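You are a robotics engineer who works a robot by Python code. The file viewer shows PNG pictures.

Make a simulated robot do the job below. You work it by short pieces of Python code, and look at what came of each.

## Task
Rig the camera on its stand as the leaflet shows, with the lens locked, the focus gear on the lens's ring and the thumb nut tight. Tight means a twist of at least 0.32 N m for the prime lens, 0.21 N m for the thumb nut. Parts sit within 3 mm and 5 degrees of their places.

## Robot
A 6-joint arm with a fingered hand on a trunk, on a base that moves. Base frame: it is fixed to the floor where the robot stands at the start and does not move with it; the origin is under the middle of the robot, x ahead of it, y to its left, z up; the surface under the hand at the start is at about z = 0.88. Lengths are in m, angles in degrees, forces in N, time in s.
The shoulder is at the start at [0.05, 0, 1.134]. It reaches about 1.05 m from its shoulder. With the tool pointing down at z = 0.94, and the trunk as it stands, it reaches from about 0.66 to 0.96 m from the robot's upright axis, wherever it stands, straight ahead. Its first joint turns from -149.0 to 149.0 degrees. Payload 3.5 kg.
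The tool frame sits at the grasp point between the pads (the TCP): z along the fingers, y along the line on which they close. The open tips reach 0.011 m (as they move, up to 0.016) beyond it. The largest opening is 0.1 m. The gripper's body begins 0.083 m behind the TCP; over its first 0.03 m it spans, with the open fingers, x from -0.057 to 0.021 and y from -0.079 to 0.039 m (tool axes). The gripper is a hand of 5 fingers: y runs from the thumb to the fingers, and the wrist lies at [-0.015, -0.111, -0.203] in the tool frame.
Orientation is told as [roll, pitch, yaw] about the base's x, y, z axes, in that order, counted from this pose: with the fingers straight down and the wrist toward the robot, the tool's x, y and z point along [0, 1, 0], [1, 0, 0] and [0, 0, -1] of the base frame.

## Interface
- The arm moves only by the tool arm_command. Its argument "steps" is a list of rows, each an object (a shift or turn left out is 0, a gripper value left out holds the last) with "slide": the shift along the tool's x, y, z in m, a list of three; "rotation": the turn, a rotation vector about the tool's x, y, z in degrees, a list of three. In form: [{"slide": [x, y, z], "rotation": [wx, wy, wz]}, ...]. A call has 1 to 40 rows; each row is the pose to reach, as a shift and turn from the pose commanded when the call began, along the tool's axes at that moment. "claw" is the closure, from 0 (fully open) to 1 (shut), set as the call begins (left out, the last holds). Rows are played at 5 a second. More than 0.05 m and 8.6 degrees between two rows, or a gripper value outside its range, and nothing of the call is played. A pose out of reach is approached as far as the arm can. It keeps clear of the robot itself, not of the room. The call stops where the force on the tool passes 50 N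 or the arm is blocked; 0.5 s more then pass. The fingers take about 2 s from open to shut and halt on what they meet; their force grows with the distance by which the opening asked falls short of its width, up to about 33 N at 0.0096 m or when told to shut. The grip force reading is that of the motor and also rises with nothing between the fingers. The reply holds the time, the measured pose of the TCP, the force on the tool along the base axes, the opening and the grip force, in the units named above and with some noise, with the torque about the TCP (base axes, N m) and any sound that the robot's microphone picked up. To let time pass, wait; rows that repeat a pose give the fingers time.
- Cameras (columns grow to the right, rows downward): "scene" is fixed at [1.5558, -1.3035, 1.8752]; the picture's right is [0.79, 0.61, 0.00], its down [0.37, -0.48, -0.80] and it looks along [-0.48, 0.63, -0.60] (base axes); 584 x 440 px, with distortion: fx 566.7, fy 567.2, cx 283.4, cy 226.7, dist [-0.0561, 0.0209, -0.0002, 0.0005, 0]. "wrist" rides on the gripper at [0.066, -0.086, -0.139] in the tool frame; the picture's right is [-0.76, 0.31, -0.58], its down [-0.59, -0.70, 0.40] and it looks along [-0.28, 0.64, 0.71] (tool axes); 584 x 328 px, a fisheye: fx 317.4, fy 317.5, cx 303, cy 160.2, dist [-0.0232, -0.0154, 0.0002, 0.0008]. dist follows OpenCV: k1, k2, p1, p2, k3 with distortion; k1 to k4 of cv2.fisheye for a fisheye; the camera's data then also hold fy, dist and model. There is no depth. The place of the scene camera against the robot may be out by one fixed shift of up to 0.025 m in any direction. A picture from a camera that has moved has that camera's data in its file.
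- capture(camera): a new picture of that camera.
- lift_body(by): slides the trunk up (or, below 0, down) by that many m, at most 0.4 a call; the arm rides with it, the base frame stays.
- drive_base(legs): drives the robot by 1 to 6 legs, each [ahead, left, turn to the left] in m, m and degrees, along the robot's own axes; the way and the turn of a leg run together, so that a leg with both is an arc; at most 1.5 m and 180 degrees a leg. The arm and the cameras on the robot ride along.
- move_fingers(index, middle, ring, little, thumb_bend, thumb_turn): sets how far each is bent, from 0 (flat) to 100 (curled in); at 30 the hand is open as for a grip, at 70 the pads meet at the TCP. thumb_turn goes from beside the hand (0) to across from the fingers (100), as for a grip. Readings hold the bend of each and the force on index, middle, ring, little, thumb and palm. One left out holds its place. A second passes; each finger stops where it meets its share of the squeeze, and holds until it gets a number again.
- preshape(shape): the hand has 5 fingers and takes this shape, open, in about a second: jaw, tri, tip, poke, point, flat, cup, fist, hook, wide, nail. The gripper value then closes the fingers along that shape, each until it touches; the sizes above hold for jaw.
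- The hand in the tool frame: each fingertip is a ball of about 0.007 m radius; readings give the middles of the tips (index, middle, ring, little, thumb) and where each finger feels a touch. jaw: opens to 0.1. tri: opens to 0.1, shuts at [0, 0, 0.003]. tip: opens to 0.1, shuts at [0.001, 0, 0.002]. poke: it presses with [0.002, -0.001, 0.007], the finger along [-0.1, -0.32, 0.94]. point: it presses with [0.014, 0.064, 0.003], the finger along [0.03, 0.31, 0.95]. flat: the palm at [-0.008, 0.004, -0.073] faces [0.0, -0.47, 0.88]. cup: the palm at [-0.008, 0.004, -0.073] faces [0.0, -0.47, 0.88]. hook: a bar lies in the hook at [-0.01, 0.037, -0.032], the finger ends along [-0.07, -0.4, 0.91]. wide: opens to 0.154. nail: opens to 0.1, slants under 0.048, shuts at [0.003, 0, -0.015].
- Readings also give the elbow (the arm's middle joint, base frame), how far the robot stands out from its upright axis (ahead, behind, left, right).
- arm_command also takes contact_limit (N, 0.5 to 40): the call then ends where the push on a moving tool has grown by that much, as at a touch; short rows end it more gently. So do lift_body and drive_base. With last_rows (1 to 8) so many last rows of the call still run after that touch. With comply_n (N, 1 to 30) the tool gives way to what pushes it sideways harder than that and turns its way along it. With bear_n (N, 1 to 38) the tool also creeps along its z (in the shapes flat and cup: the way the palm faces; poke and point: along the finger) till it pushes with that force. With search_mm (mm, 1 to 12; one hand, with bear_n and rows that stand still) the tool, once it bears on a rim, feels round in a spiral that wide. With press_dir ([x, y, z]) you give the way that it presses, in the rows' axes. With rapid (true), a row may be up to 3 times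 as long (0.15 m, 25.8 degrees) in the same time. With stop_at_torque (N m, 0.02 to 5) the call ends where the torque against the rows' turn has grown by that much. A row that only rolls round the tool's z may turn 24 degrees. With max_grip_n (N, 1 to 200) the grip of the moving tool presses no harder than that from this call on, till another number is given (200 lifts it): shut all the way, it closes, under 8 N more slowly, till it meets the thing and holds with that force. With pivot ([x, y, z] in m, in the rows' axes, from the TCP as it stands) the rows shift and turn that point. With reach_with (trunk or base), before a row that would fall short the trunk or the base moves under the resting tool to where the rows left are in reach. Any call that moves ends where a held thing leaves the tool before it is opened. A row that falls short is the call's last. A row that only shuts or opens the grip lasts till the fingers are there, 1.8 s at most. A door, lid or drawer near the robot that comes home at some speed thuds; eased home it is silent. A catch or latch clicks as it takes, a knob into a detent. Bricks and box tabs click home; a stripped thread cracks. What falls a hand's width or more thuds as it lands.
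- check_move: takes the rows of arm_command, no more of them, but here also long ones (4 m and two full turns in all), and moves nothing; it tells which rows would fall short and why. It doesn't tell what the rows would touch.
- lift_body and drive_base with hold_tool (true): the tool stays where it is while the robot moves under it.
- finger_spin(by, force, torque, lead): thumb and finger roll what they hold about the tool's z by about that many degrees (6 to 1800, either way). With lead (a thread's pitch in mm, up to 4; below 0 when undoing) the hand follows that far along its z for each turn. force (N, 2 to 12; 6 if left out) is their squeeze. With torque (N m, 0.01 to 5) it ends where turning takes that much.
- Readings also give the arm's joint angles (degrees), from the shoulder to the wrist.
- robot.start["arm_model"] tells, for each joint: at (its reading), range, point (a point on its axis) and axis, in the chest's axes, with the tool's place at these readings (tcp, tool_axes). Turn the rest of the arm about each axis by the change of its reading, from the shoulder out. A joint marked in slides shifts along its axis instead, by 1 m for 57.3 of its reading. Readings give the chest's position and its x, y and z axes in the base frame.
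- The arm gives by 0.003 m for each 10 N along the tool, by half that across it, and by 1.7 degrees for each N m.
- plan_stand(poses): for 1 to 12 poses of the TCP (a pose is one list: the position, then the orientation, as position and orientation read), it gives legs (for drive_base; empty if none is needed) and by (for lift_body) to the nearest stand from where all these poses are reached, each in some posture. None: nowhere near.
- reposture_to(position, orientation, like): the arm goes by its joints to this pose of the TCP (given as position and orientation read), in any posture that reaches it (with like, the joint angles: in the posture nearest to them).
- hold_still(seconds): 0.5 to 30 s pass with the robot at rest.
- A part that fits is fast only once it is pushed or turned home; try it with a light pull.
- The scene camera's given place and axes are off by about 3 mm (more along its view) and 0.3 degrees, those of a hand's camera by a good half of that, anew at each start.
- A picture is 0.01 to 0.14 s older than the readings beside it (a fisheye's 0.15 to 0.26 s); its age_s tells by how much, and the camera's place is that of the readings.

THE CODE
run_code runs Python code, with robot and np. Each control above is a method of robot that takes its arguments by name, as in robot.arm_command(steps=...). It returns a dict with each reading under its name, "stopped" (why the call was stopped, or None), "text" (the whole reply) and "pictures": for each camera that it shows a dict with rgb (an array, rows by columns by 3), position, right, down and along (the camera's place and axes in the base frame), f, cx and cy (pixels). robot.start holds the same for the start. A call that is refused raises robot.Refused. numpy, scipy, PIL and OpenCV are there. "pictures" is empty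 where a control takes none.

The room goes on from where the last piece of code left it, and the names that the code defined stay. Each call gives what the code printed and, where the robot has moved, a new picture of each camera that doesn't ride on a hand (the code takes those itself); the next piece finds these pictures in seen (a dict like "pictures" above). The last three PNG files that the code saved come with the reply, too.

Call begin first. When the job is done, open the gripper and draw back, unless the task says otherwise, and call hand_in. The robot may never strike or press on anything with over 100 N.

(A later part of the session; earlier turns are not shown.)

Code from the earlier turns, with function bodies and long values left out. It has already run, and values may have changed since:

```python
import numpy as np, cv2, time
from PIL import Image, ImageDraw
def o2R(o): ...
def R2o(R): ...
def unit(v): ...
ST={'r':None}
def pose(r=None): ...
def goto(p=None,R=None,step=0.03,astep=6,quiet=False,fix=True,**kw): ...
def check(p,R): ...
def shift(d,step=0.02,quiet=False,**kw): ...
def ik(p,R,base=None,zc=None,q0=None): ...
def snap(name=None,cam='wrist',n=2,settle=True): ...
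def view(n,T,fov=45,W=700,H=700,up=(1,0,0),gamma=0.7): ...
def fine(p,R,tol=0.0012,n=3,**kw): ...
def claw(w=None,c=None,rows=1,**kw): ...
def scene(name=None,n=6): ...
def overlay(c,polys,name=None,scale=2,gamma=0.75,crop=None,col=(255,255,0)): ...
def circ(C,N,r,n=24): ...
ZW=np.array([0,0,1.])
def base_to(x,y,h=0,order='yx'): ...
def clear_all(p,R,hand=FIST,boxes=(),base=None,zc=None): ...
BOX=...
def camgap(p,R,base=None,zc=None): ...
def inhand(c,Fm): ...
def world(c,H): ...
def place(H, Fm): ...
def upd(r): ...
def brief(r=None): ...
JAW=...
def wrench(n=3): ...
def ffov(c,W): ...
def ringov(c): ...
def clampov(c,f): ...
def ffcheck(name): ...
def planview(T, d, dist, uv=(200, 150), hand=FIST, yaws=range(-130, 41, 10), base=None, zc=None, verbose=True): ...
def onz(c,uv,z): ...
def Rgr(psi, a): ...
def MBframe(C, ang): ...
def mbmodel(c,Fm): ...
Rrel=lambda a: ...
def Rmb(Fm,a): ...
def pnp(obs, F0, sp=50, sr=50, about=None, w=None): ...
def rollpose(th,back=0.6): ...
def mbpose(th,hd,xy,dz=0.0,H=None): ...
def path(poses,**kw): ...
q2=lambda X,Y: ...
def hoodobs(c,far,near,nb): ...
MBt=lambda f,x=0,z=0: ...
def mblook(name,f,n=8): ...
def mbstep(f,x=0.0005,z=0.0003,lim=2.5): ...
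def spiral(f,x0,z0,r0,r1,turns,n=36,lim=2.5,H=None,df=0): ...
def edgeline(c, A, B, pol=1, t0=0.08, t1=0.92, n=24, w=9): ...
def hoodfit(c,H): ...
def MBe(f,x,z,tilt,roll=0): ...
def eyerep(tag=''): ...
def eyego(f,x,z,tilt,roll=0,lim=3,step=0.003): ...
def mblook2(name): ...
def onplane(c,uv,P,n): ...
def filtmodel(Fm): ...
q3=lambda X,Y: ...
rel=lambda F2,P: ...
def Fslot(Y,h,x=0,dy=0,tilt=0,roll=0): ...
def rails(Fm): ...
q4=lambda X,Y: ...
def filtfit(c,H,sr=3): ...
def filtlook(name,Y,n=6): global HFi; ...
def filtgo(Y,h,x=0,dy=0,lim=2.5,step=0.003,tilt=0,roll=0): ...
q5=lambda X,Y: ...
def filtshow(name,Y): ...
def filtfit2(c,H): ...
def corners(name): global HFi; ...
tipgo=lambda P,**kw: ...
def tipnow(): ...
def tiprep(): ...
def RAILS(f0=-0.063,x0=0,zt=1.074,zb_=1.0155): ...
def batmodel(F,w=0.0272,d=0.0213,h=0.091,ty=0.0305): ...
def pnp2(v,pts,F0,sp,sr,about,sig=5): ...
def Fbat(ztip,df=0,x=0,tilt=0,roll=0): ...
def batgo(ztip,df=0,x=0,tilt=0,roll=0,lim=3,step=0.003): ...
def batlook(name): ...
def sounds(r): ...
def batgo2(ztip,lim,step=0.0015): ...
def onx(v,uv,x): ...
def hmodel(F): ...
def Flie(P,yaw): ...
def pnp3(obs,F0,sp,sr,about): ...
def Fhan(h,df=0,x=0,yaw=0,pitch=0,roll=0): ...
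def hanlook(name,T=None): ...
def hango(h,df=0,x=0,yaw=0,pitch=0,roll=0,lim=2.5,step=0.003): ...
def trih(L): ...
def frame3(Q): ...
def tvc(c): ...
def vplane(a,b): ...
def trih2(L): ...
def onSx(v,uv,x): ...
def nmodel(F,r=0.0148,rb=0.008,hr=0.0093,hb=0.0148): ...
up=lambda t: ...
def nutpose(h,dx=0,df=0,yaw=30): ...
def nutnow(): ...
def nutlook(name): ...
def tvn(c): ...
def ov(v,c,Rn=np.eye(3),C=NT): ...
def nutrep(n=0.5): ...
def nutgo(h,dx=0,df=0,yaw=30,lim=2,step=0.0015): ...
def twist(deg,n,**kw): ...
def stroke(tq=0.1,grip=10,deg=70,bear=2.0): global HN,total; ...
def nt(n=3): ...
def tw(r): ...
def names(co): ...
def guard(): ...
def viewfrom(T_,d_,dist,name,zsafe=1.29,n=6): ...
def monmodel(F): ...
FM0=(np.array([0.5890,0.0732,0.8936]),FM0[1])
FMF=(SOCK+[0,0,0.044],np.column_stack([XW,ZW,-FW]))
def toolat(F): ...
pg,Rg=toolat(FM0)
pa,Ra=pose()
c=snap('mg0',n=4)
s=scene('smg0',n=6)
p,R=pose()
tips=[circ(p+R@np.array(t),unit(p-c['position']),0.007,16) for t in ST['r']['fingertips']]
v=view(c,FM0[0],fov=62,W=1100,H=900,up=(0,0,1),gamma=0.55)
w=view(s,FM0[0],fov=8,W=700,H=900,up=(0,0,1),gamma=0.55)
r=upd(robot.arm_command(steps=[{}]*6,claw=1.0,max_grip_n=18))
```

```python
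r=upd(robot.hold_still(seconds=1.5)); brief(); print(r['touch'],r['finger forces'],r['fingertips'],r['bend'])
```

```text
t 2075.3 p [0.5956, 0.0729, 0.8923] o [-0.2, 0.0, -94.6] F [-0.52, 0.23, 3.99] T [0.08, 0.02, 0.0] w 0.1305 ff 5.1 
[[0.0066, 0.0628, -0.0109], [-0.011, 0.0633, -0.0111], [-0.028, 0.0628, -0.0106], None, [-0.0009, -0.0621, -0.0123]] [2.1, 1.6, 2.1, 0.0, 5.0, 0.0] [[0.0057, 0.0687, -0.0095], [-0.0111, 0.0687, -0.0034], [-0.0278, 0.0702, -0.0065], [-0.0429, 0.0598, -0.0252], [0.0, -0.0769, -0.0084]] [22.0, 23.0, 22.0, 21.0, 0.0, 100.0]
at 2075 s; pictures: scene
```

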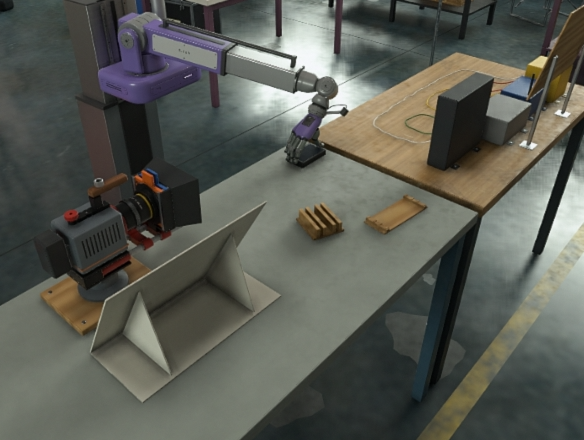

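```python
upd(robot.arm_command(steps=[{}]*2,claw=0.08)); shift([0,0,0.09],step=0.015); upd(robot.preshape(shape='jaw'))
def Rgrip(s_,phi):
    f_=np.radians(phi); y=np.array([0,s_,0.]); z=np.array([np.sin(f_),0,-np.cos(f_)]); return np.column_stack([np.cross(y,z),y,z])
for s_,phi,xo in ((-1,0,-0.028),(-1,20,-0.028),(-1,35,-0.028),(1,25,-0.025),(1,35,-0.025)):
    pf=FMF[0]+FMF[1]@np.array([xo,0,0]); Rf=FMF[1]@Rgrip(s_,phi)
    print(s_,phi,R2o(Rf))
    for b in ((-0.2,-0.35,0),(-0.2,-0.5,0),(-0.2,-0.7,0),(-0.2,-0.85,0),(-0.2,-1.0,0),(-0.2,-1.15,0)):
        q,ok=ik(pf,Rf,base=b,zc=1.2); print('   ',b,q,ok,camgap(pf,Rf,base=b,zc=1.2),clear_all(pf,Rf,JAW,{k:BOX[k] for k in('rig','matte')},base=b,zc=1.2))
print([(j['range']) for j in robot.start['arm_model']['joints']] if isinstance(robot.start['arm_model'],dict) and 'joints' in robot.start['arm_model'] else robot.start['arm_model'])
```

```text
t 2078.5 p [0.5948, 0.0749, 0.9825] o [-0.2, -0.1, -94.7] F [0.6, -0.9, 1.1] T [0.0, -0.01, -0.01] w 0.1416 ff 0.1 
solution.py:74: UserWarning: Gimbal lock detected. Setting third angle to zero since it is not possible to uniquely determine all angles.
-1 0 [94.1 90.   0. ]
    (-0.2, -0.35, 0) [  39.9   98.9    0.    22.8   51.  -123.7   74.3] False 102.9 {'leaf': 0.267, 'table': 0.278, 'rig': 0.028, 'matte': 0.096}
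    (-0.2, -0.5, 0) [  31.4   99.8    0.    17.8   53.1 -117.7   81.1] False 110.7 {'leaf': 0.267, 'table': 0.278, 'rig': 0.028, 'matte': 0.096}
    (-0.2, -0.7, 0) [  17.2  101.     0.    13.1   54.3 -107.    91. ] True 123.3 {'leaf': 0.267, 'table': 0.278, 'rig': 0.028, 'matte': 0.096}
    (-0.2, -0.85, 0) [  4.8 101.4   0.   11.5  53.6 -97.5  98.7] True 134.0 {'leaf': 0.267, 'table': 0.278, 'rig': 0.028, 'matte': 0.096}
    (-0.2, -1.0, 0) [ -8.  101.3   0.   11.7  51.3 -87.4 106.3] True 144.2 {'leaf': 0.267, 'table': 0.278, 'rig': 0.028, 'matte': 0.096}
    (-0.2, -1.15, 0) [-20.1 100.7   0.   13.8  48.1 -77.9 113.6] True 152.4 {'leaf': 0.267, 'table': 0.278, 'rig': 0.028, 'matte': 0.096}
-1 20 [114.1  90.    0. ]
    (-0.2, -0.35, 0) [  41.8   99.6    0.    19.1   53.9 -109.8   87.1] False 119.8 {'leaf': 0.281, 'table': 0.278, 'rig': 0.028, 'matte': 0.09}
    (-0.2, -0.5, 0) [  32.7  100.8    0.    13.9   54.1 -103.3   93.5] True 127.5 {'leaf': 0.281, 'table': 0.278, 'rig': 0.028, 'matte': 0.09}
    (-0.2, -0.7, 0) [ 17.1 102.2   0.    9.1  52.4 -91.9 103.9] True 139.8 {'leaf': 0.281, 'table': 0.278, 'rig': 0.028, 'matte': 0.09}
    (-0.2, -0.85, 0) [  3.3 102.7   0.    7.6  48.9 -81.7 112.8] True 148.9 {'leaf': 0.281, 'table': 0.278, 'rig': 0.028, 'matte': 0.09}
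    (-0.2, -1.0, 0) [-11.  102.4   0.    8.2  43.5 -71.5 122.6] True 154.4 {'leaf': 0.281, 'table': 0.278, 'rig': 0.028, 'matte': 0.09}
    (-0.2, -1.15, 0) [-24.  101.6   0.   10.7  36.9 -62.6 132.5] True 153.7 {'leaf': 0.281, 'table': 0.278, 'rig': 0.028, 'matte': 0.09}
-1 35 [129.1  90.    0. ]
    (-0.2, -0.35, 0) [ 42.2 100.2   0.   16.1  53.7 -98.6  96.3] True 132.6 {'leaf': 0.282, 'table': 0.278, 'rig': 0.028, 'matte': 0.084}
    (-0.2, -0.5, 0) [ 32.5 101.6   0.   10.9  52.4 -91.8 103.2] True 139.9 {'leaf': 0.282, 'table': 0.278, 'rig': 0.028, 'matte': 0.084}
    (-0.2, -0.7, 0) [ 15.4 103.2   0.    6.3  47.9 -79.9 115.1] True 150.0 {'leaf': 0.282, 'table': 0.278, 'rig': 0.028, 'matte': 0.084}
    (-0.2, -0.85, 0) [  0.3 103.6   0.    5.2  41.5 -69.9 126.2] True 153.5 {'leaf': 0.282, 'table': 0.278, 'rig': 0.028, 'matte': 0.084}
    (-0.2, -1.0, 0) [-14.8 103.2   0.    6.3  32.6 -60.6 138.9] True 149.8 {'leaf': 0.282, 'table': 0.278, 'rig': 0.028, 'matte': 0.084}
    (-0.2, -1.15, 0) [-28.2 102.    0.    9.3  22.5 -53.6 152. ] True 142.2 {'leaf': 0.282, 'table': 0.278, 'rig': 0.028, 'matte': 0.084}
1 25 [ 60.9 -90.    0. ]
    (-0.2, -0.35, 0) [ 41.5  83.9   0.   19.5 -53.4 103.5  92.5] False 26.5 {'leaf': 0.267, 'table': 0.172, 'rig': -0.026, 'matte': 0.098}
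    (-0.2, -0.5, 0) [ 32.5  83.1   0.   14.4 -53.5  96.9  86.5] True 34.9 {'leaf': 0.267, 'table': 0.172, 'rig': -0.026, 'matte': 0.098}
    (-0.2, -0.7, 0) [ 17.3  82.2   0.    9.5 -51.7  85.4  76.6] True 49.5 {'leaf': 0.267, 'table': 0.172, 'rig': -0.026, 'matte': 0.098}
    (-0.2, -0.85, 0) [  3.8  81.8   0.    8.  -48.3  75.3  67.6] True 62.7 {'leaf': 0.267, 'table': 0.172, 'rig': -0.026, 'matte': 0.098}
    (-0.2, -1.0, 0) [-10.2  81.9   0.    8.4 -42.9  65.4  57.5] True 76.3 {'leaf': 0.267, 'table': 0.172, 'rig': -0.026, 'matte': 0.098}
    (-0.2, -1.15, 0) [-23.   82.4   0.   10.9 -35.9  56.9  46.6] True 88.9 {'leaf': 0.267, 'table': 0.172, 'rig': -0.026, 'matte': 0.098}
1 35 [ 50.9 -90.    0. ]
    (-0.2, -0.35, 0) [ 42.   83.6   0.   17.5 -53.4  96.1  86.6] True 35.5 {'leaf': 0.281, 'table': 0.172, 'rig': -0.01, 'matte': 0.099}
    (-0.2, -0.5, 0) [ 32.7  82.8   0.   12.3 -52.6  89.3  80.4] True 44.4 {'leaf': 0.281, 'table': 0.172, 'rig': -0.01, 'matte': 0.099}
    (-0.2, -0.7, 0) [ 16.5  81.8   0.    7.6 -49.2  77.5  69.4] True 59.9 {'leaf': 0.281, 'table': 0.172, 'rig': -0.01, 'matte': 0.099}
    (-0.2, -0.85, 0) [  2.2  81.4   0.    6.2 -43.9  67.4  58.9] True 73.8 {'leaf': 0.281, 'table': 0.172, 'rig': -0.01, 'matte': 0.099}
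    (-0.2, -1.0, 0) [-12.4  81.6   0.    6.9 -36.   58.   46.6] True 88.0 {'leaf': 0.281, 'table': 0.172, 'rig': -0.01, 'matte': 0.099}
    (-0.2, -1.15, 0) [ -25.5   82.2    0.     9.7 -206.3  -50.6  213.3] False 100.9 {'leaf': 0.281, 'table': 0.172, 'rig': -0.01, 'matte': 0.099}
{'at': [-25.56, 108.03, 0.0, 9.52, -15.62, -74.38, 25.21], 'range': [[-147.0, 147.0], [38.0, 138.0], [0.0, 0.0], [0.0, 19.0], [-164.0, 164.0], [-115.0, 115.0], [-172.0, 172.0]], 'point': [[0.0492, -0.0013, -0.1296], [0.0491, -0.0015, 0.0004], [0.3579, 0.1461, 0.1122], [0.5175, 0.2224, 0.17], [0.5175, 0.2224, 0.17], [0.6033, 0.2633, 0.2011], [0.6424, 0.2634, 0.1492]], 'axis': [[0.0008, 0.0013, -1.0], [0.4314, -0.9022, -0.0008], [0.0, 0.0, 0.0], [0.8576, 0.4098, 0.3107], [0.8576, 0.4098, 0.3107], [0.3401, -0.9051, 0.2552], [0.6024, 0.0014, -0.7982]], 'slides': [False, False, False, True, False, False, False], 'tcp': [0.7146, 0.2787, -0.0017], 'tool_axes': [[-0.0001, 1.0, 0.0016], [1.0, 0.0001, 0.0008], [0.0008, 0.0016, -1.0]]}
at 2079 s; pictures: scene
```

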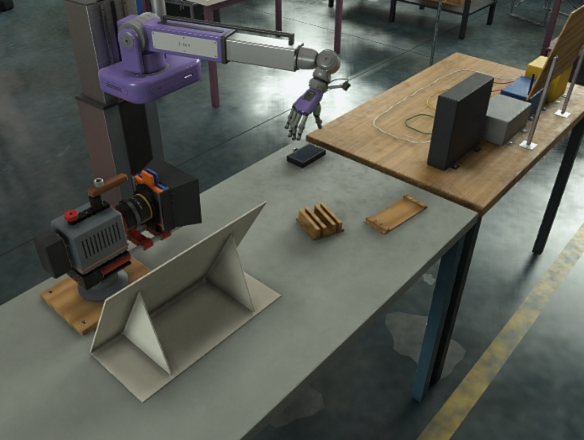

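```python
guard()
Rg1=FM0[1]@Rgrip(1,0); pg1=FM0[0]+FM0[1]@np.array([-0.023,0,0.002]); print(pg1,R2o(Rg1))
for yw in (-4,30,50,65,75,86):
    for b in ((-0.14,0,0),(-0.14,-0.15,0),(-0.14,-0.3,0)):
        pp=np.array([0.58,-0.08,0.9]); RR=o2R([0,0,yw]); q,ok=ik(pp,RR,base=b,q0=[0,85,0,10,10,-75,-yw]); print(yw,b,q,ok,camgap(pp,RR,base=b))
for yw in (-90,-105,-115,-125):
    pp=np.array([0.58,-0.08,0.9]); RR=o2R([0,0,yw]); print(yw,ik(pp,RR,base=(-0.14,0,0)),camgap(pp,RR,base=(-0.14,0,0)))
goto(pg1+[0,0,0.085],Rg1); claw(w=0.09); fine(pg1+[0,0,0.03],Rg1)
c=snap('mg1',n=4); s=scene('smg1',n=6)
def montip(c,s,F,name='a.png',fov=62,fs=8):
    p,R=c['tcp']; tips=lambda cam:[circ(p+R@np.array(t),unit(p-np.array(cam['position'])),0.007,16) for t in ST['r']['fingertips']]
    v=view(c,F[0],fov=fov,W=1100,H=900,up=(0,0,1),gamma=0.55); w=view(s,F[0],fov=fs,W=700,H=900,up=(0,0,1),gamma=0.55)
    Image.fromarray(np.hstack([overlay(v,monmodel(F)+tips(c),scale=1,gamma=1),overlay(w,monmodel(F)+tips(s),scale=1,gamma=1)])).save(name); return v,w
v,w=montip(c,s,FM0); print(ST['r']['fingertips'])
```

```text
[0.5906 0.0961 0.8956] [ 0.   0.  -4.1]
-4 (-0.14, 0, 0) [  8.7  80.5   0.    5.3   4.  -43.7  -6.7] True 104.7
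-4 (-0.14, -0.15, 0) [ -6.5  80.5   0.    5.2  -9.1 -44.3  15. ] True 116.8
-4 (-0.14, -0.3, 0) [-21.   81.    0.    7.2 -19.9 -48.5  33.9] True 127.6
30 (-0.14, 0, 0) [ 14.2  81.1   0.    7.3  30.1 -56.6 -55.5] True 74.0
30 (-0.14, -0.15, 0) [ -0.3  80.8   0.    6.3  22.9 -50.  -39.7] True 84.9
30 (-0.14, -0.3, 0) [-14.7  81.1   0.    7.4  12.7 -45.8 -21.3] True 96.0
50 (-0.14, 0, 0) [ 15.9  81.6   0.    9.3  36.  -68.9 -75.4] True 59.2
50 (-0.14, -0.15, 0) [  2.2  81.2   0.    7.9  32.9 -60.9 -63.3] True 68.2
50 (-0.14, -0.3, 0) [-11.7  81.4   0.    8.7  27.3 -54.1 -49.1] True 78.1
65 (-0.14, 0, 0) [ 16.2  81.9   0.   10.9  37.3 -78.3 -87.9] True 51.0
65 (-0.14, -0.15, 0) [  3.2  81.6   0.    9.5  36.3 -70.3 -77.4] True 57.8
65 (-0.14, -0.3, 0) [-10.2  81.7   0.   10.   33.5 -62.8 -65.5] True 66.1
75 (-0.14, 0, 0) [ 16.1  82.1   0.   12.   37.1 -84.4 -95.6] True 47.3
75 (-0.14, -0.15, 0) [  3.5  81.8   0.   10.6  37.2 -76.6 -85.7] True 52.3
75 (-0.14, -0.3, 0) [ -9.5  81.9   0.   11.   35.8 -69.  -74.8] True 59.2
86 (-0.14, 0, 0) [  15.7   82.4    0.    13.2   36.   -90.9 -103.9] True 45.1
86 (-0.14, -0.15, 0) [  3.4  82.1   0.   11.8  37.2 -83.4 -94.3] True 47.8
86 (-0.14, -0.3, 0) [ -9.2  82.1   0.   12.2  37.1 -75.9 -84.2] True 52.8
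-90 (array([ -2.8,  81.8,   0. ,  10.5, -37.2, -85.2,  97.2]), True) 146.1
-105 (array([ -2.7,  82.1,   0. ,  12.2, -35.2, -94.2, 108.9]), True) 137.4
-115 (array([ -2.3,  82.3,   0. ,  13.2, -32.9, -99.7, 116.7]), True) 130.7
-125 (array([  -1.7,   82.5,    0. ,   14.3,  -30. , -104.7,  124.7]), True) 123.7
t 2083.3 p [0.5912, 0.0944, 0.9793] o [0.3, -0.3, -3.8] F [-0.1, -0.1, -0.2] T [0.03, -0.02, 0.01] w 0.1001 ff 0.1 
t 2084.5 p [0.5912, 0.0944, 0.9793] o [0.2, -0.4, -3.9] F [0.08, -0.23, -0.13] T [0.0, 0.01, 0.0] w 0.0913 ff 0.1 
t 2086.3 p [0.5914, 0.098, 0.9254] o [0.0, -0.3, -4.5] F [-0.1, 0.1, -0.4] T [-0.01, -0.02, -0.02] w 0.0914 ff 0.0 
[[0.0063, 0.0511, 0.0013], [-0.0113, 0.0522, 0.0037], [-0.0274, 0.0536, -0.0001], [-0.0428, 0.0497, -0.0185], [0.0004, -0.0533, 0.0031]]
at 2087 s; pictures: scene, a.png
```

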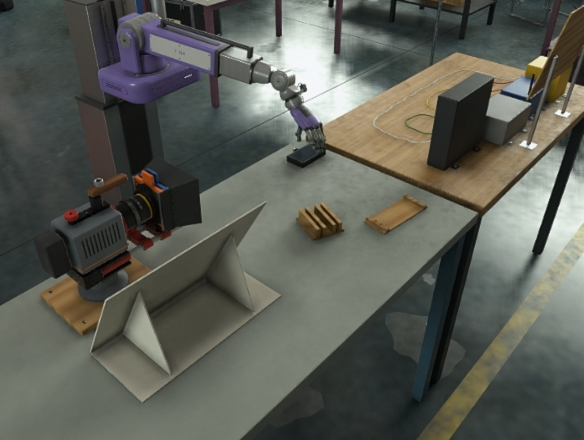

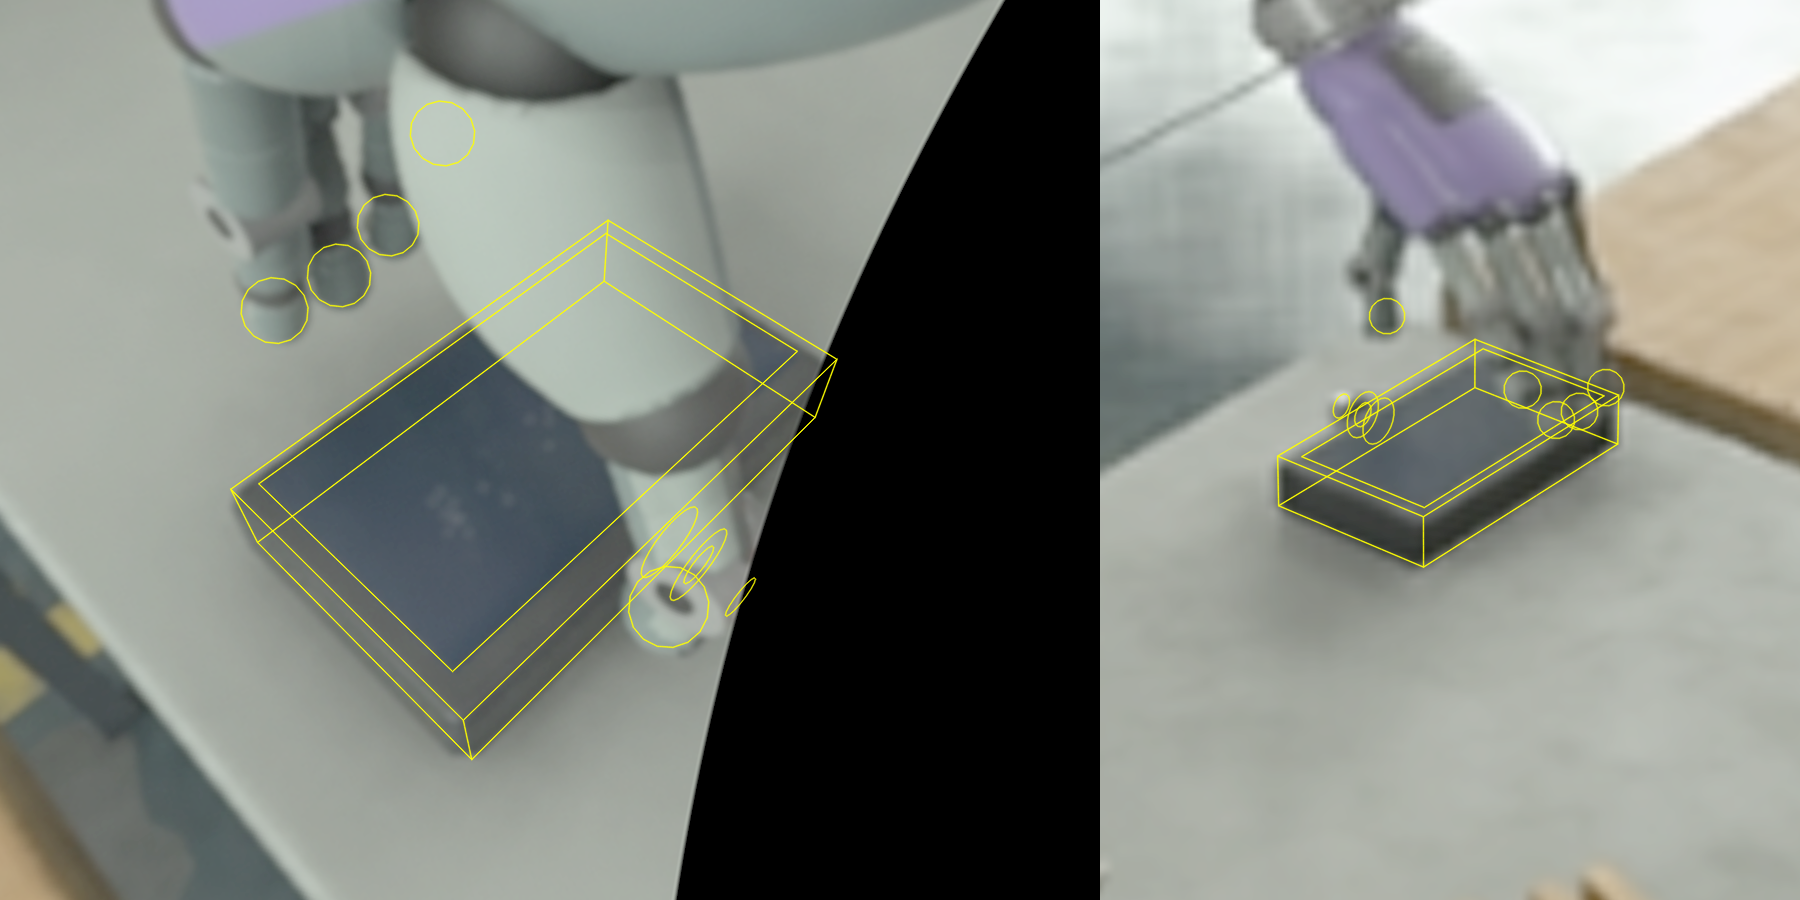

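```python
r=goto(pg1+[0,0,0.001],Rg1,step=0.004,contact_limit=3)
Fa,Ta=wrench(3)
r=upd(robot.arm_command(steps=[{}]*6,claw=1.0,max_grip_n=18)); brief(); print(r['touch'],r['finger forces'],r['fingertips'])
c=snap('mg2',n=3); HM=inhand(c,FM0)
shift([0,0,0.012],step=0.003); Fb,Tb=wrench(4); print('weight',(Fb-Fa).round(2),(Tb-Ta).round(3)); print(ST['r']['touch'],ST['r']['finger forces'])
c=snap('mg3',n=4); s=scene('smg3',n=6); v,w=montip(c,s,world(c,HM))
```

```text
t 2088.8 p [0.5898, 0.0968, 0.8958] o [0.4, 0.3, -3.9] F [-0.3, 1.0, -0.3] T [0.01, -0.03, -0.02] w 0.0914 ff 0.1 
t 2092.8 p [0.59, 0.0966, 0.8962] o [0.5, 0.3, -3.9] F [0.32, 0.17, 0.12] T [0.02, -0.06, -0.01] w 0.0708 ff 18.3 
[[0.0075, 0.0377, -0.0073], [-0.0118, 0.0368, 0.0048], [-0.0282, 0.0373, -0.0004], None, [0.0006, -0.0383, 0.0026]] [11.1, 6.6, 2.8, 0.0, 18.9, 0.0] [[0.0055, 0.0437, 0.0026], [-0.0114, 0.0417, 0.0034], [-0.0283, 0.0414, -0.0001], [-0.0425, 0.0388, -0.0136], [0.0015, -0.0433, 0.0026]]
t 2094.5 p [0.5903, 0.0963, 0.9073] o [0.5, 0.3, -3.9] F [0.0, -0.6, -1.8] T [0.06, 0.01, -0.03] w 0.0694 ff 17.7 
weight [ 0.15 -0.01 -1.95] [ 0.05   0.008 -0.002]
[[0.0066, 0.038, -0.0069], [-0.0112, 0.0365, 0.0039], [-0.0283, 0.0377, 0.0], None, [-0.001, -0.0386, 0.0034]] [9.9, 7.3, 3.2, 0.0, 20.1, 0.1]
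at 2097 s; pictures: scene, a.png
```

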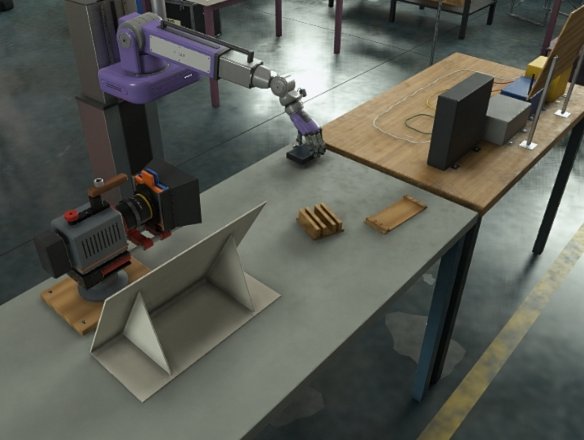

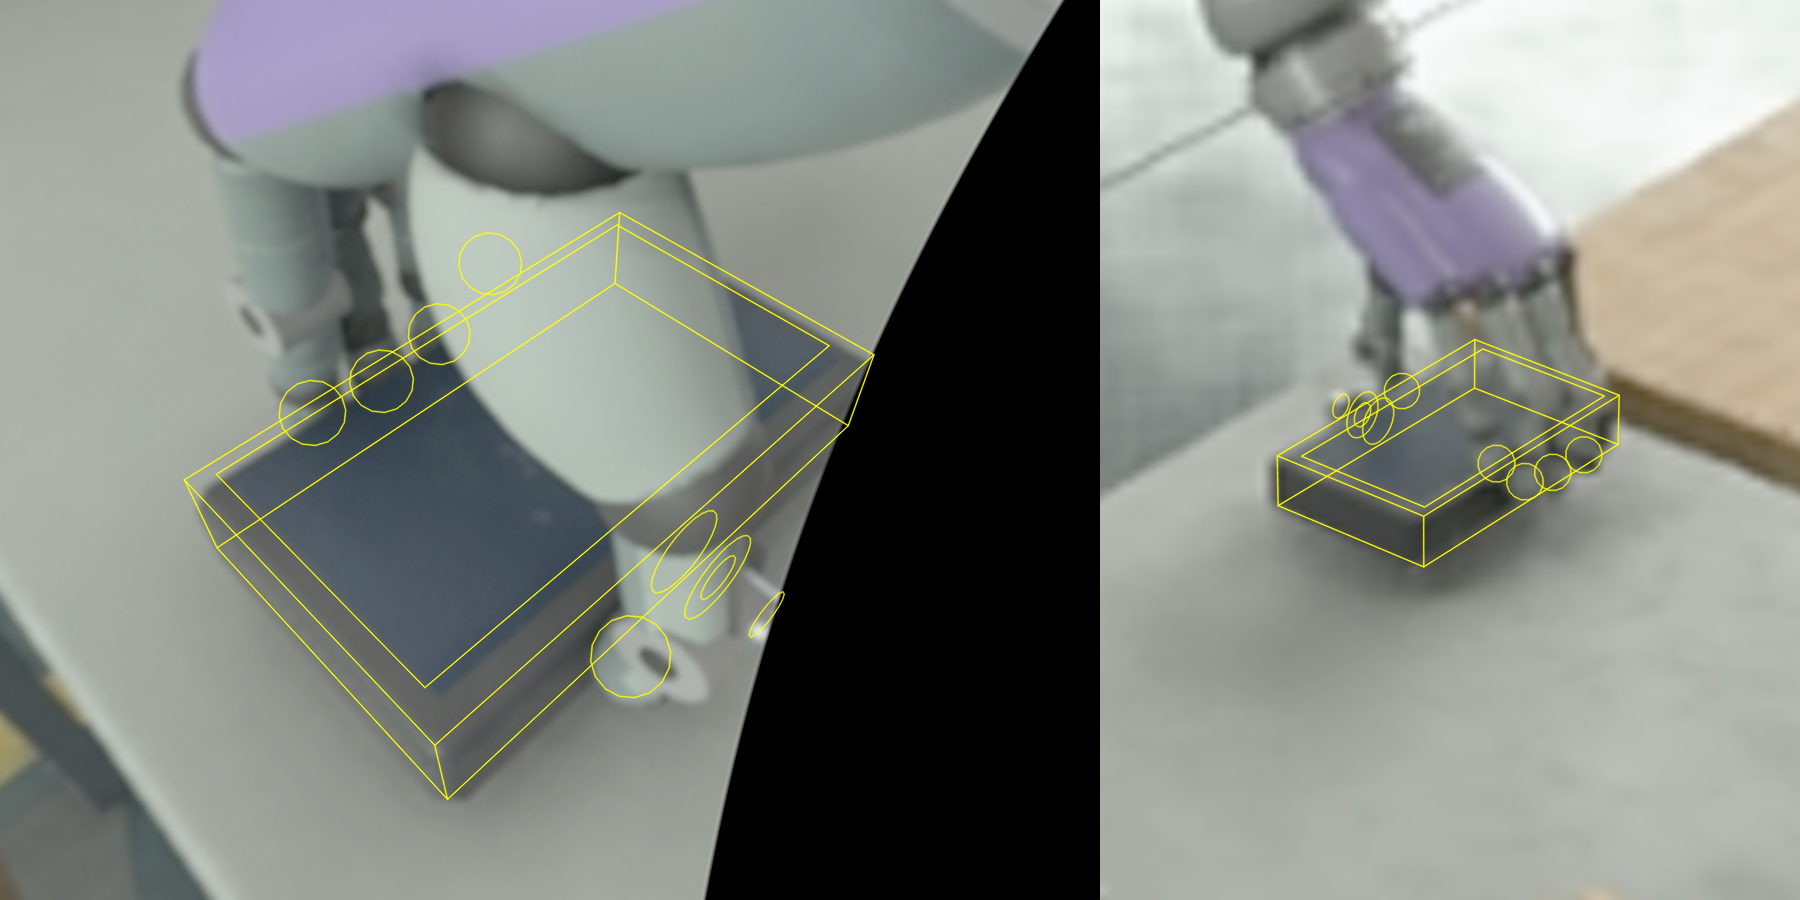

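```python
guard()
shift([0,0,0.012],step=0.004,quiet=True)
base_to(-0.14,-0.17,order='yx')
goto(np.array([0.59,-0.07,0.918]),o2R([0,0,74]),step=0.01,astep=4); print(ST['r']['joint angles'],camgap(*pose()))
goto(np.array([0.59,-0.07,0.902]),o2R([0,0,74]),step=0.003,quiet=True,contact_limit=2.5)
r=shift([0,0,-0.009],step=0.001,contact_limit=2.2); print(wrench(1))
c=snap('mg4',n=3); FM1=world(c,HM); print(FM1)
claw(w=0.09,rows=3); shift([0,0,0.06],step=0.01)
c=snap('mg5',n=4); s=scene('smg5',n=6); v,w=montip(c,s,FM1)
```

```text
t 2099.8 p [0.5875, -0.0686, 0.92] o [0.5, 0.2, -3.7] F [-0.4, 0.1, -1.3] T [0.04, -0.03, 0.01] w 0.0697 ff 18.3 
base [-0.1434, -0.1705, -0.5]
t 2104.2 p [0.5921, -0.07, 0.9175] o [0.2, -0.3, 73.9] F [0.1, -0.9, -2.0] T [0.01, 0.06, 0.01] w 0.0698 ff 17.9 
[0.5, 83.5, 0.0, 11.0, 37.2, -75.7, -81.9] 52.8
t 2108.1 p [0.5878, -0.0707, 0.8969] o [-0.2, 0.1, 74.0] F [0.1, -0.5, -0.9] T [-0.02, 0.08, 0.0] w 0.07 ff 18.1 STOP:stopped in row 9: the force on the tool changed by as much as was asked; the commanded pose now lies
(array([-0.04,  0.28, -1.42]), array([0.05, 0.04, 0.01]))
(array([ 0.6112, -0.0773,  0.8946]), array([[ 0.9602,  0.2791, -0.0121],
       [-0.2791,  0.9603,  0.0018],
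       [ 0.0121,  0.0017,  0.9999]]))
t 2110.6 p [0.59, -0.0711, 0.8955] o [-0.4, 0.1, 74.0] F [-0.15, 0.09, -0.44] T [0.01, 0.0, 0.0] w 0.0918 ff 0.0 
t 2112.4 p [0.5909, -0.0696, 0.9582] o [-0.4, 0.1, 74.0] F [-0.8, -0.4, 0.1] T [0.0, 0.03, 0.01] w 0.0919 ff 0.1
at 2113 s; pictures: scene, a.png
```

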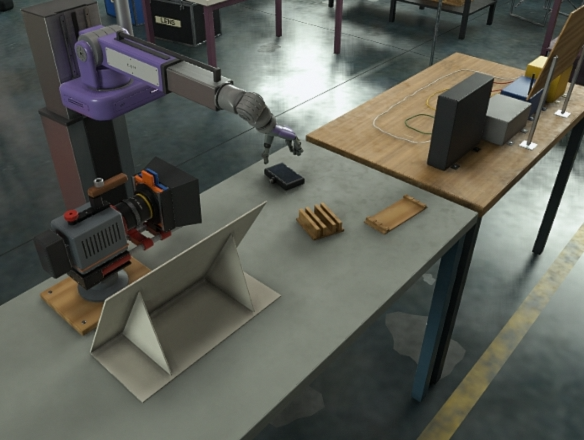

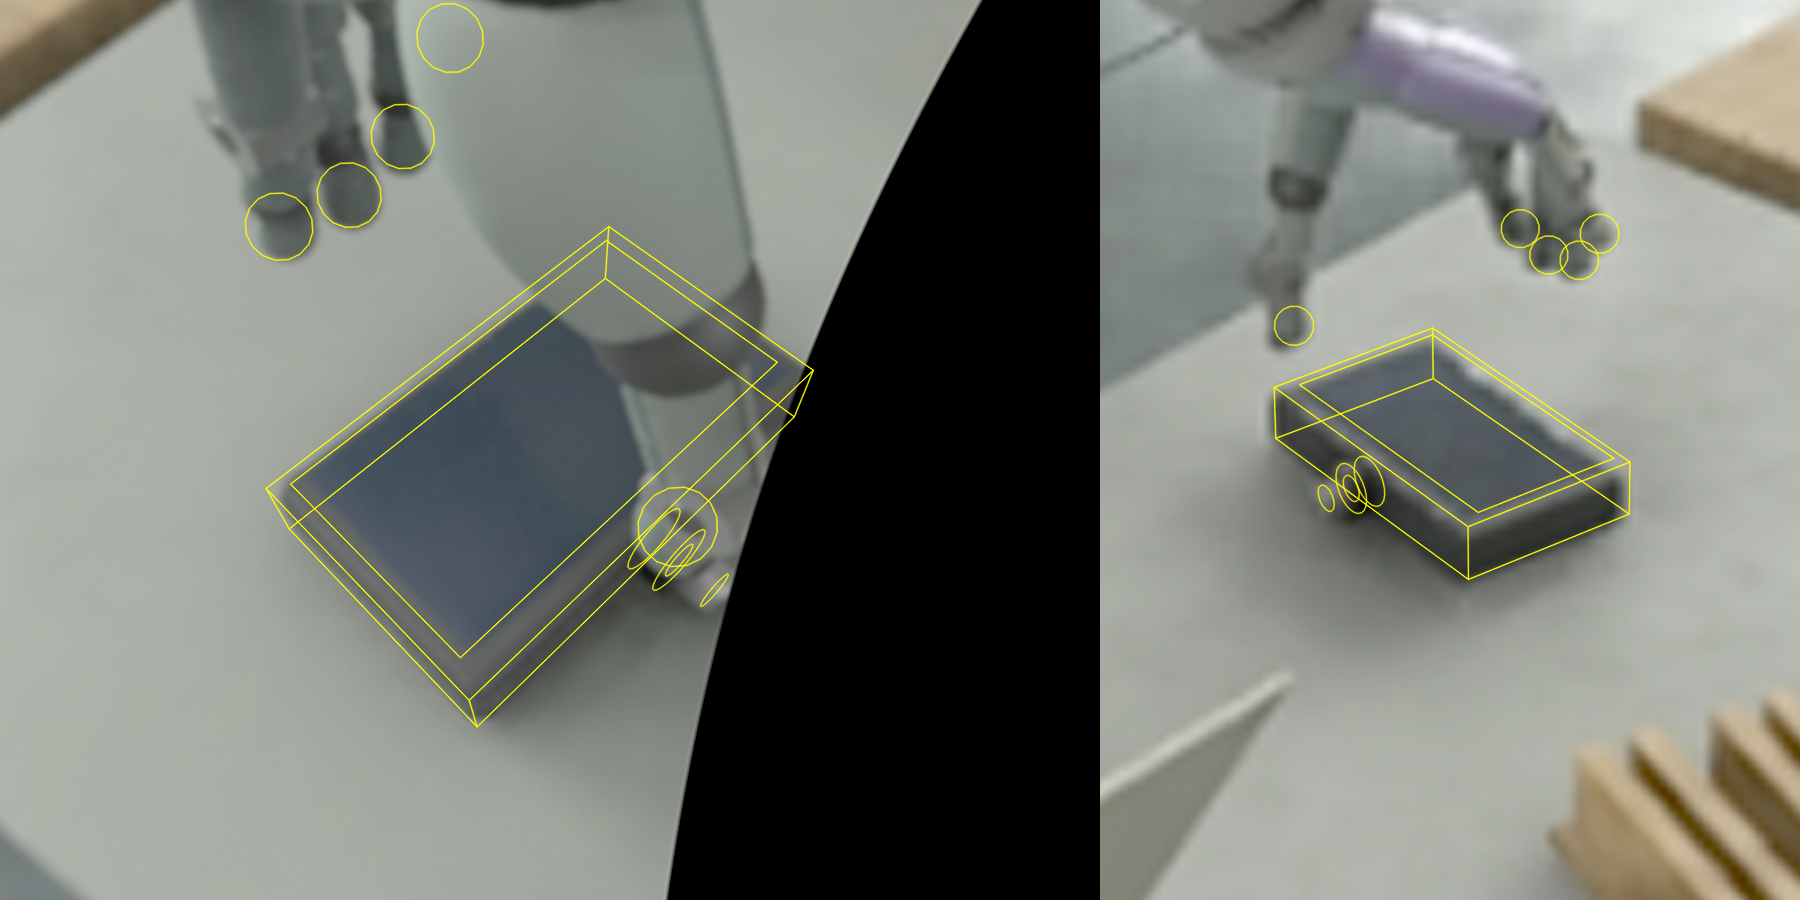

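```python
guard()
a_=np.arctan2(FM1[1][1,1],FM1[1][0,1]); ey=np.array([np.cos(a_),np.sin(a_),0]); FM1=(np.array([FM1[0][0],FM1[0][1],0.8932]),np.column_stack([np.cross(ey,ZW),ey,ZW]))
Rtm=Rgrip(-1,12); ptm=np.array([-0.028,0,0.0035])
def toolat(F): return F[0]+F[1]@ptm,F[1]@Rtm
pg2,Rg2=toolat(FM1); print(pg2,R2o(Rg2))
shift([0,0,0.05],quiet=True); goto(np.array([0.6,-0.07,1.01]),o2R([0,0,-10]),quiet=True)
base_to(-0.16,-0.05,order='yx')
print(ik(pg2,Rg2),camgap(pg2,Rg2))
goto(pg2+[0,0,0.10],Rg2); fine(pg2+[0,0,0.04],Rg2); print(ST['r']['joint angles'])
c=snap('mg6',n=4); s=scene('smg6',n=6); v,w=montip(c,s,FM1)
```

```text
[ 0.5843 -0.0695  0.8967] [  12.       0.    -106.204]
t 2119.1 p [0.5844, 0.0497, 1.0099] o [-0.1, 0.3, -9.8] F [0.3, -0.1, -0.5] T [0.02, 0.04, -0.02] w 0.0919 ff 0.1 
base [-0.1606, -0.0527, -0.5]
(array([ -9.6,  81.1,   0. ,  12. , -38. , -89.2, 122.7]), True) 138.9
t 2122.9 p [0.5823, -0.0708, 0.9982] o [11.9, 0.1, -106.1] F [-0.1, 0.5, 0.2] T [0.0, -0.01, -0.01] w 0.0919 ff 0.0 
t 2124.9 p [0.5843, -0.0702, 0.9366] o [11.9, 0.0, -106.1] F [0.0, 0.4, 0.0] T [-0.03, 0.04, -0.01] w 0.0919 ff 0.1 
[-9.0, 84.5, 0.0, 11.6, -38.1, -91.6, 120.1]
at 2125 s; pictures: scene, a.png
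```

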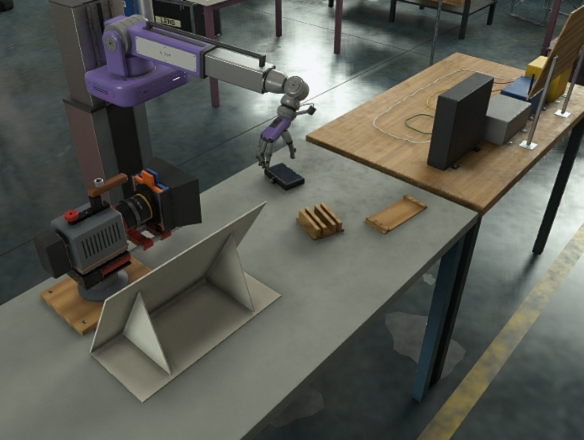

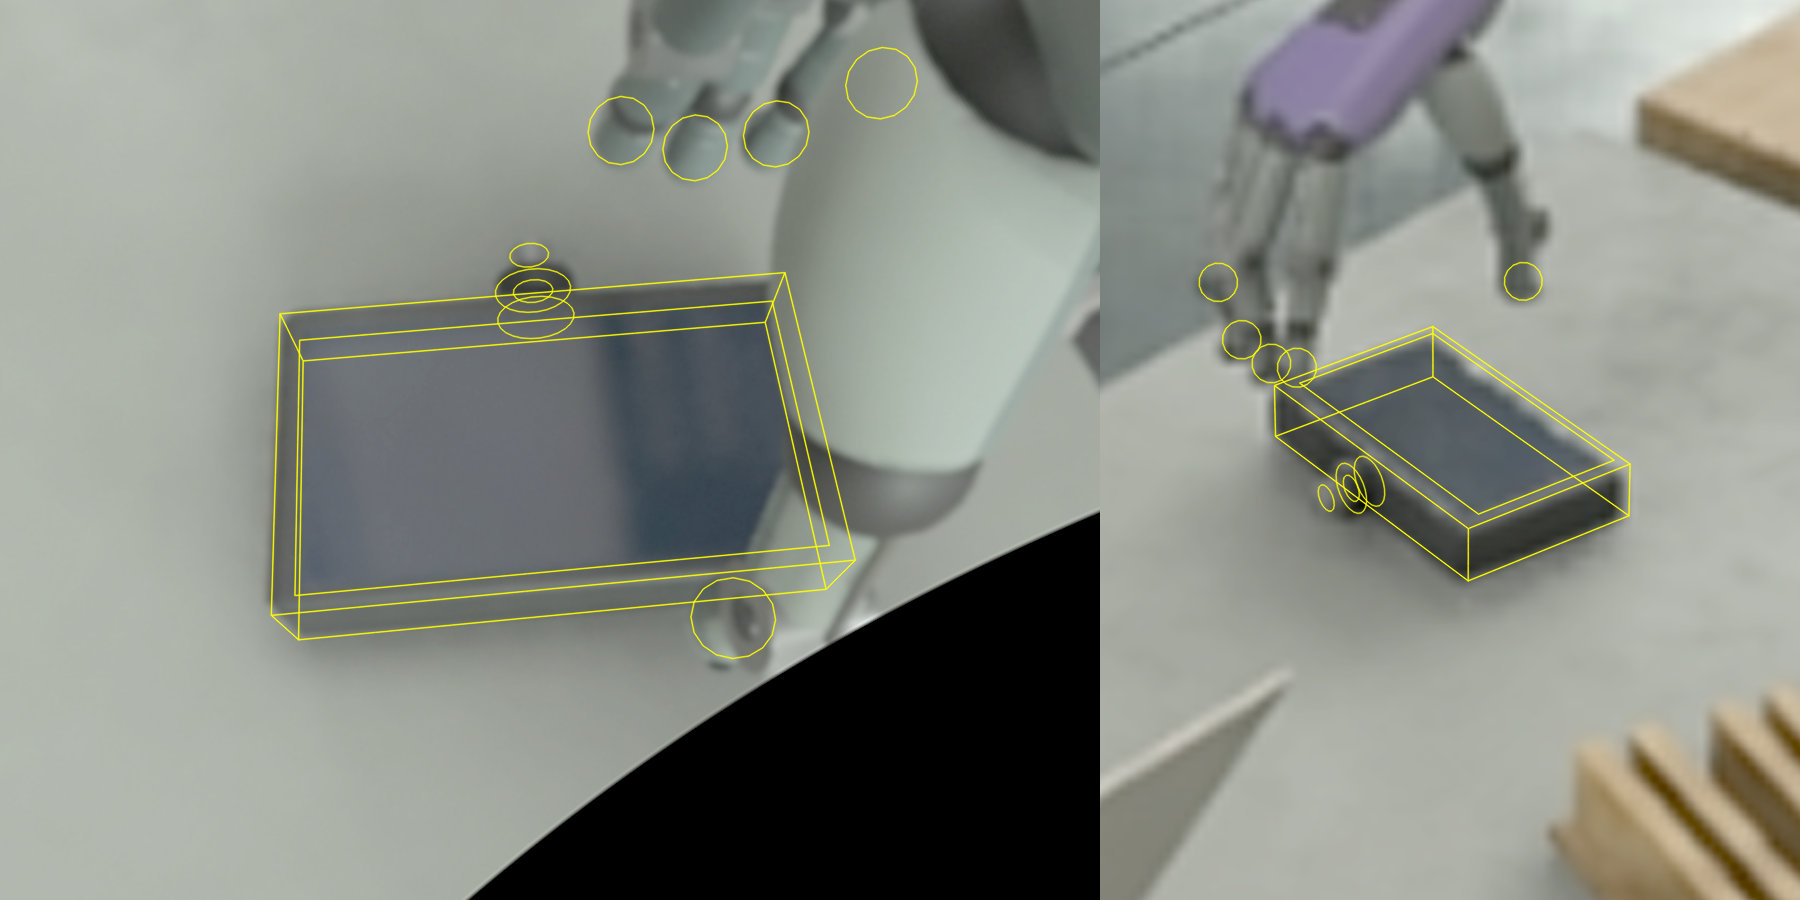

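```python
r=goto(pg2+[0,0,0.012],Rg2,step=0.005,contact_limit=3,quiet=True); print(r['stopped'])
r=goto(pg2+[0,0,0.0005],Rg2,step=0.003,contact_limit=3)
Fa,Ta=wrench(2)
r=upd(robot.arm_command(steps=[{}]*6,claw=1.0,max_grip_n=18)); brief(); print(r['touch'],r['finger forces'],r['fingertips'])
c=snap('mg7',n=3); HM=inhand(c,FM1)
shift([0,0,0.012],step=0.003); Fb,Tb=wrench(3); print('weight',(Fb-Fa).round(2),(Tb-Ta).round(3)); print(ST['r']['touch'],ST['r']['finger forces'])
c=snap('mg8',n=4); s=scene('smg8',n=6); v,w=montip(c,s,world(c,HM))
```

```text
None
t 2128.3 p [0.5847, -0.0708, 0.897] o [12.2, 0.2, -106.2] F [0.1, -0.5, -0.6] T [0.03, 0.02, 0.0] w 0.0919 ff 0.0 
t 2131.6 p [0.5845, -0.0707, 0.8973] o [11.9, 0.0, -106.1] F [-0.05, -0.09, -0.09] T [0.12, -0.06, 0.01] w 0.0665 ff 17.6 
[[0.0062, 0.0363, -0.006], [-0.0103, 0.0366, 0.0038], [-0.0267, 0.0362, 0.0002], None, [0.0008, -0.0391, 0.0031]] [11.2, 5.9, 2.6, 0.1, 19.5, 0.0] [[0.0066, 0.0422, 0.0033], [-0.0111, 0.0412, 0.005], [-0.0277, 0.0407, 0.0001], [-0.0435, 0.0358, -0.0132], [0.0006, -0.0448, 0.0028]]
t 2133.6 p [0.5863, -0.0712, 0.9076] o [11.8, -0.1, -106.2] F [-0.1, 1.0, -1.0] T [0.01, 0.07, -0.02] w 0.0663 ff 18.0 
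weight [ 0.21 -0.09 -2.16] [ 0.003  0.092 -0.047]
[[0.0067, 0.0378, -0.0055], [-0.0116, 0.037, 0.0039], [-0.0277, 0.0357, 0.0011], None, [-0.0006, -0.0387, 0.0031]] [11.0, 6.9, 2.7, 0.1, 20.8, 0.1]
at 2136 s; pictures: scene, a.png
```

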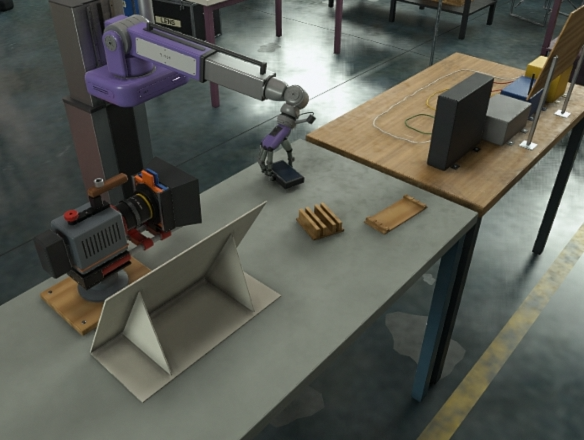

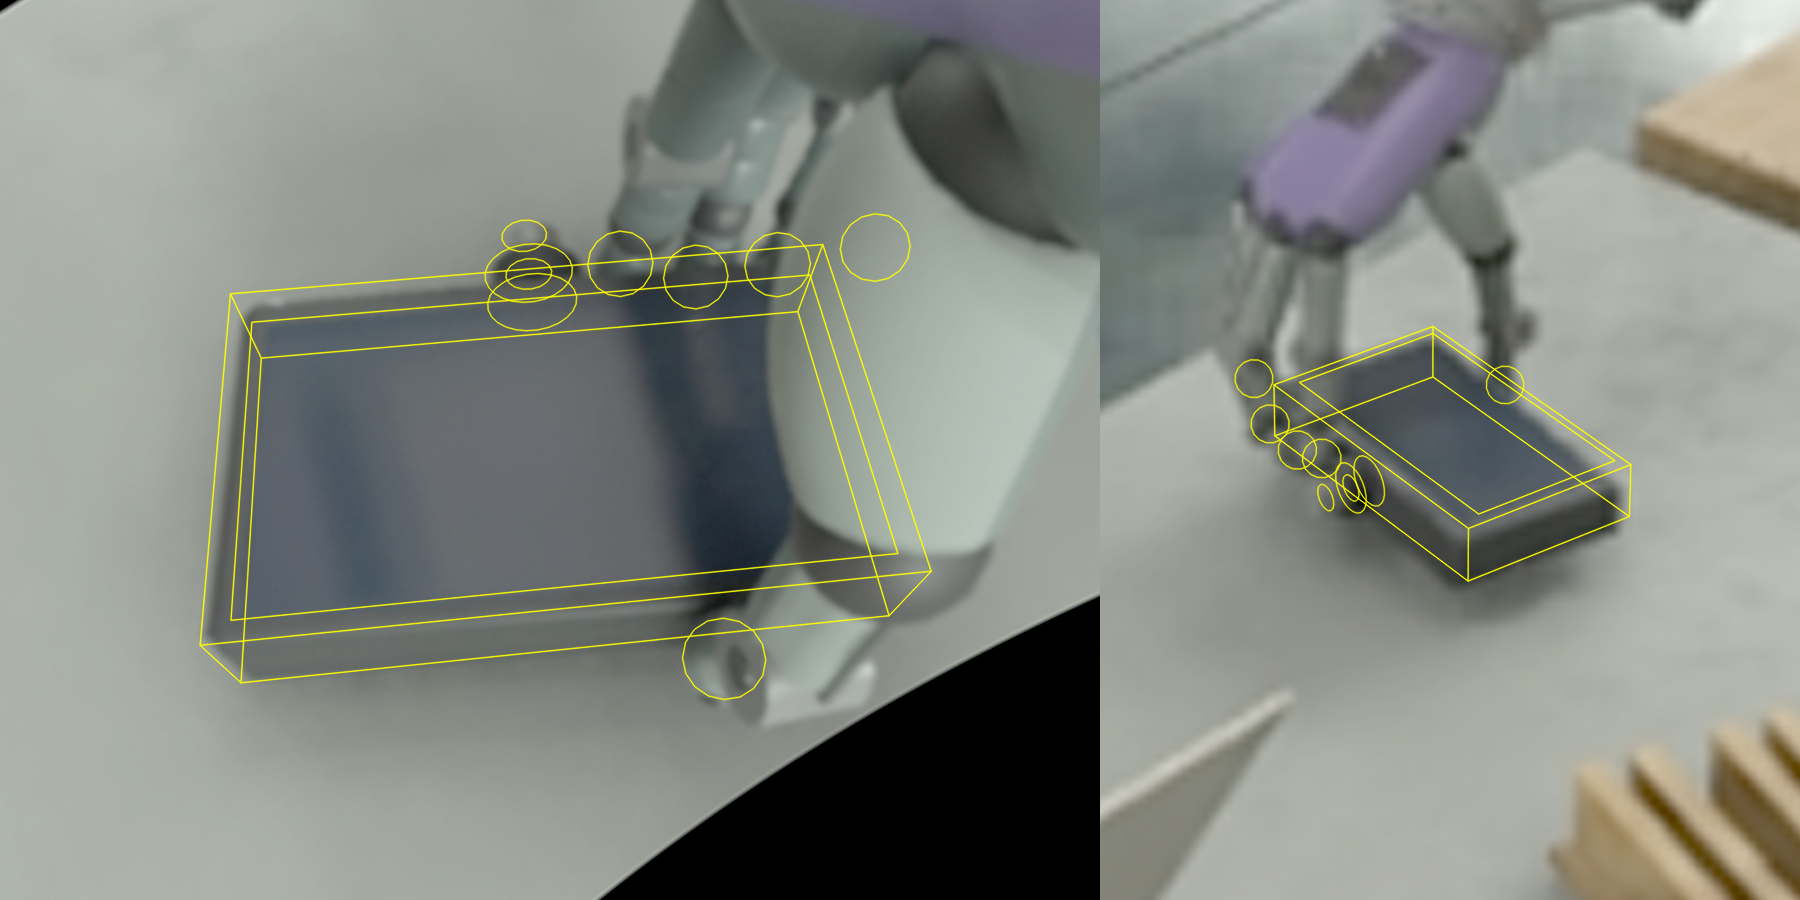

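```python
guard()
shift([0,0,0.05],step=0.01,quiet=True)
pf,Rf=place(HM,FMF); print(pf,R2o(Rf))
tgt=np.array([0.585,-0.07,0.985]); print(ik(tgt,Rf),check(tgt,Rf))
r=goto(tgt,Rf,astep=4); print(r['joint angles'],r['touch'],r['finger forces'])
c=snap('mg9',n=6); s=scene('smg9',n=8); v,w=montip(c,s,world(c,HM))
```

```text
[ 0.5439 -0.7109  1.2232] [127.7307  89.9066  21.7135]
every row is in reach
fingertips at the last pose, as now bent (base frame): [[0.59, -0.068, 0.945], [0.574, -0.062, 0.946], [0.557, -0.061, 0.945], [0.539, -0.07, 0.95], [0.585, -0.066, 1.031]]
(array([ 17.7,  81.2,   0. ,  10.7,  53.1, -86.4,  81.6]), True) None
t 2142.9 p [0.5844, -0.0683, 0.9869] o [98.0, 89.5, -7.7] F [0.5, -0.2, -1.7] T [0.0, 0.04, -0.03] w 0.0664 ff 18.2 
[18.2, 81.4, 0.0, 10.6, 53.2, -86.8, 81.0] [[0.0068, 0.0376, -0.0056], [-0.0105, 0.0377, 0.0046], [-0.0277, 0.0365, 0.0009], None, [0.0014, -0.0371, 0.0031]] [11.7, 6.9, 3.1, 0.0, 19.8, 0.1]
at 2143 s; pictures: scene, a.png
```

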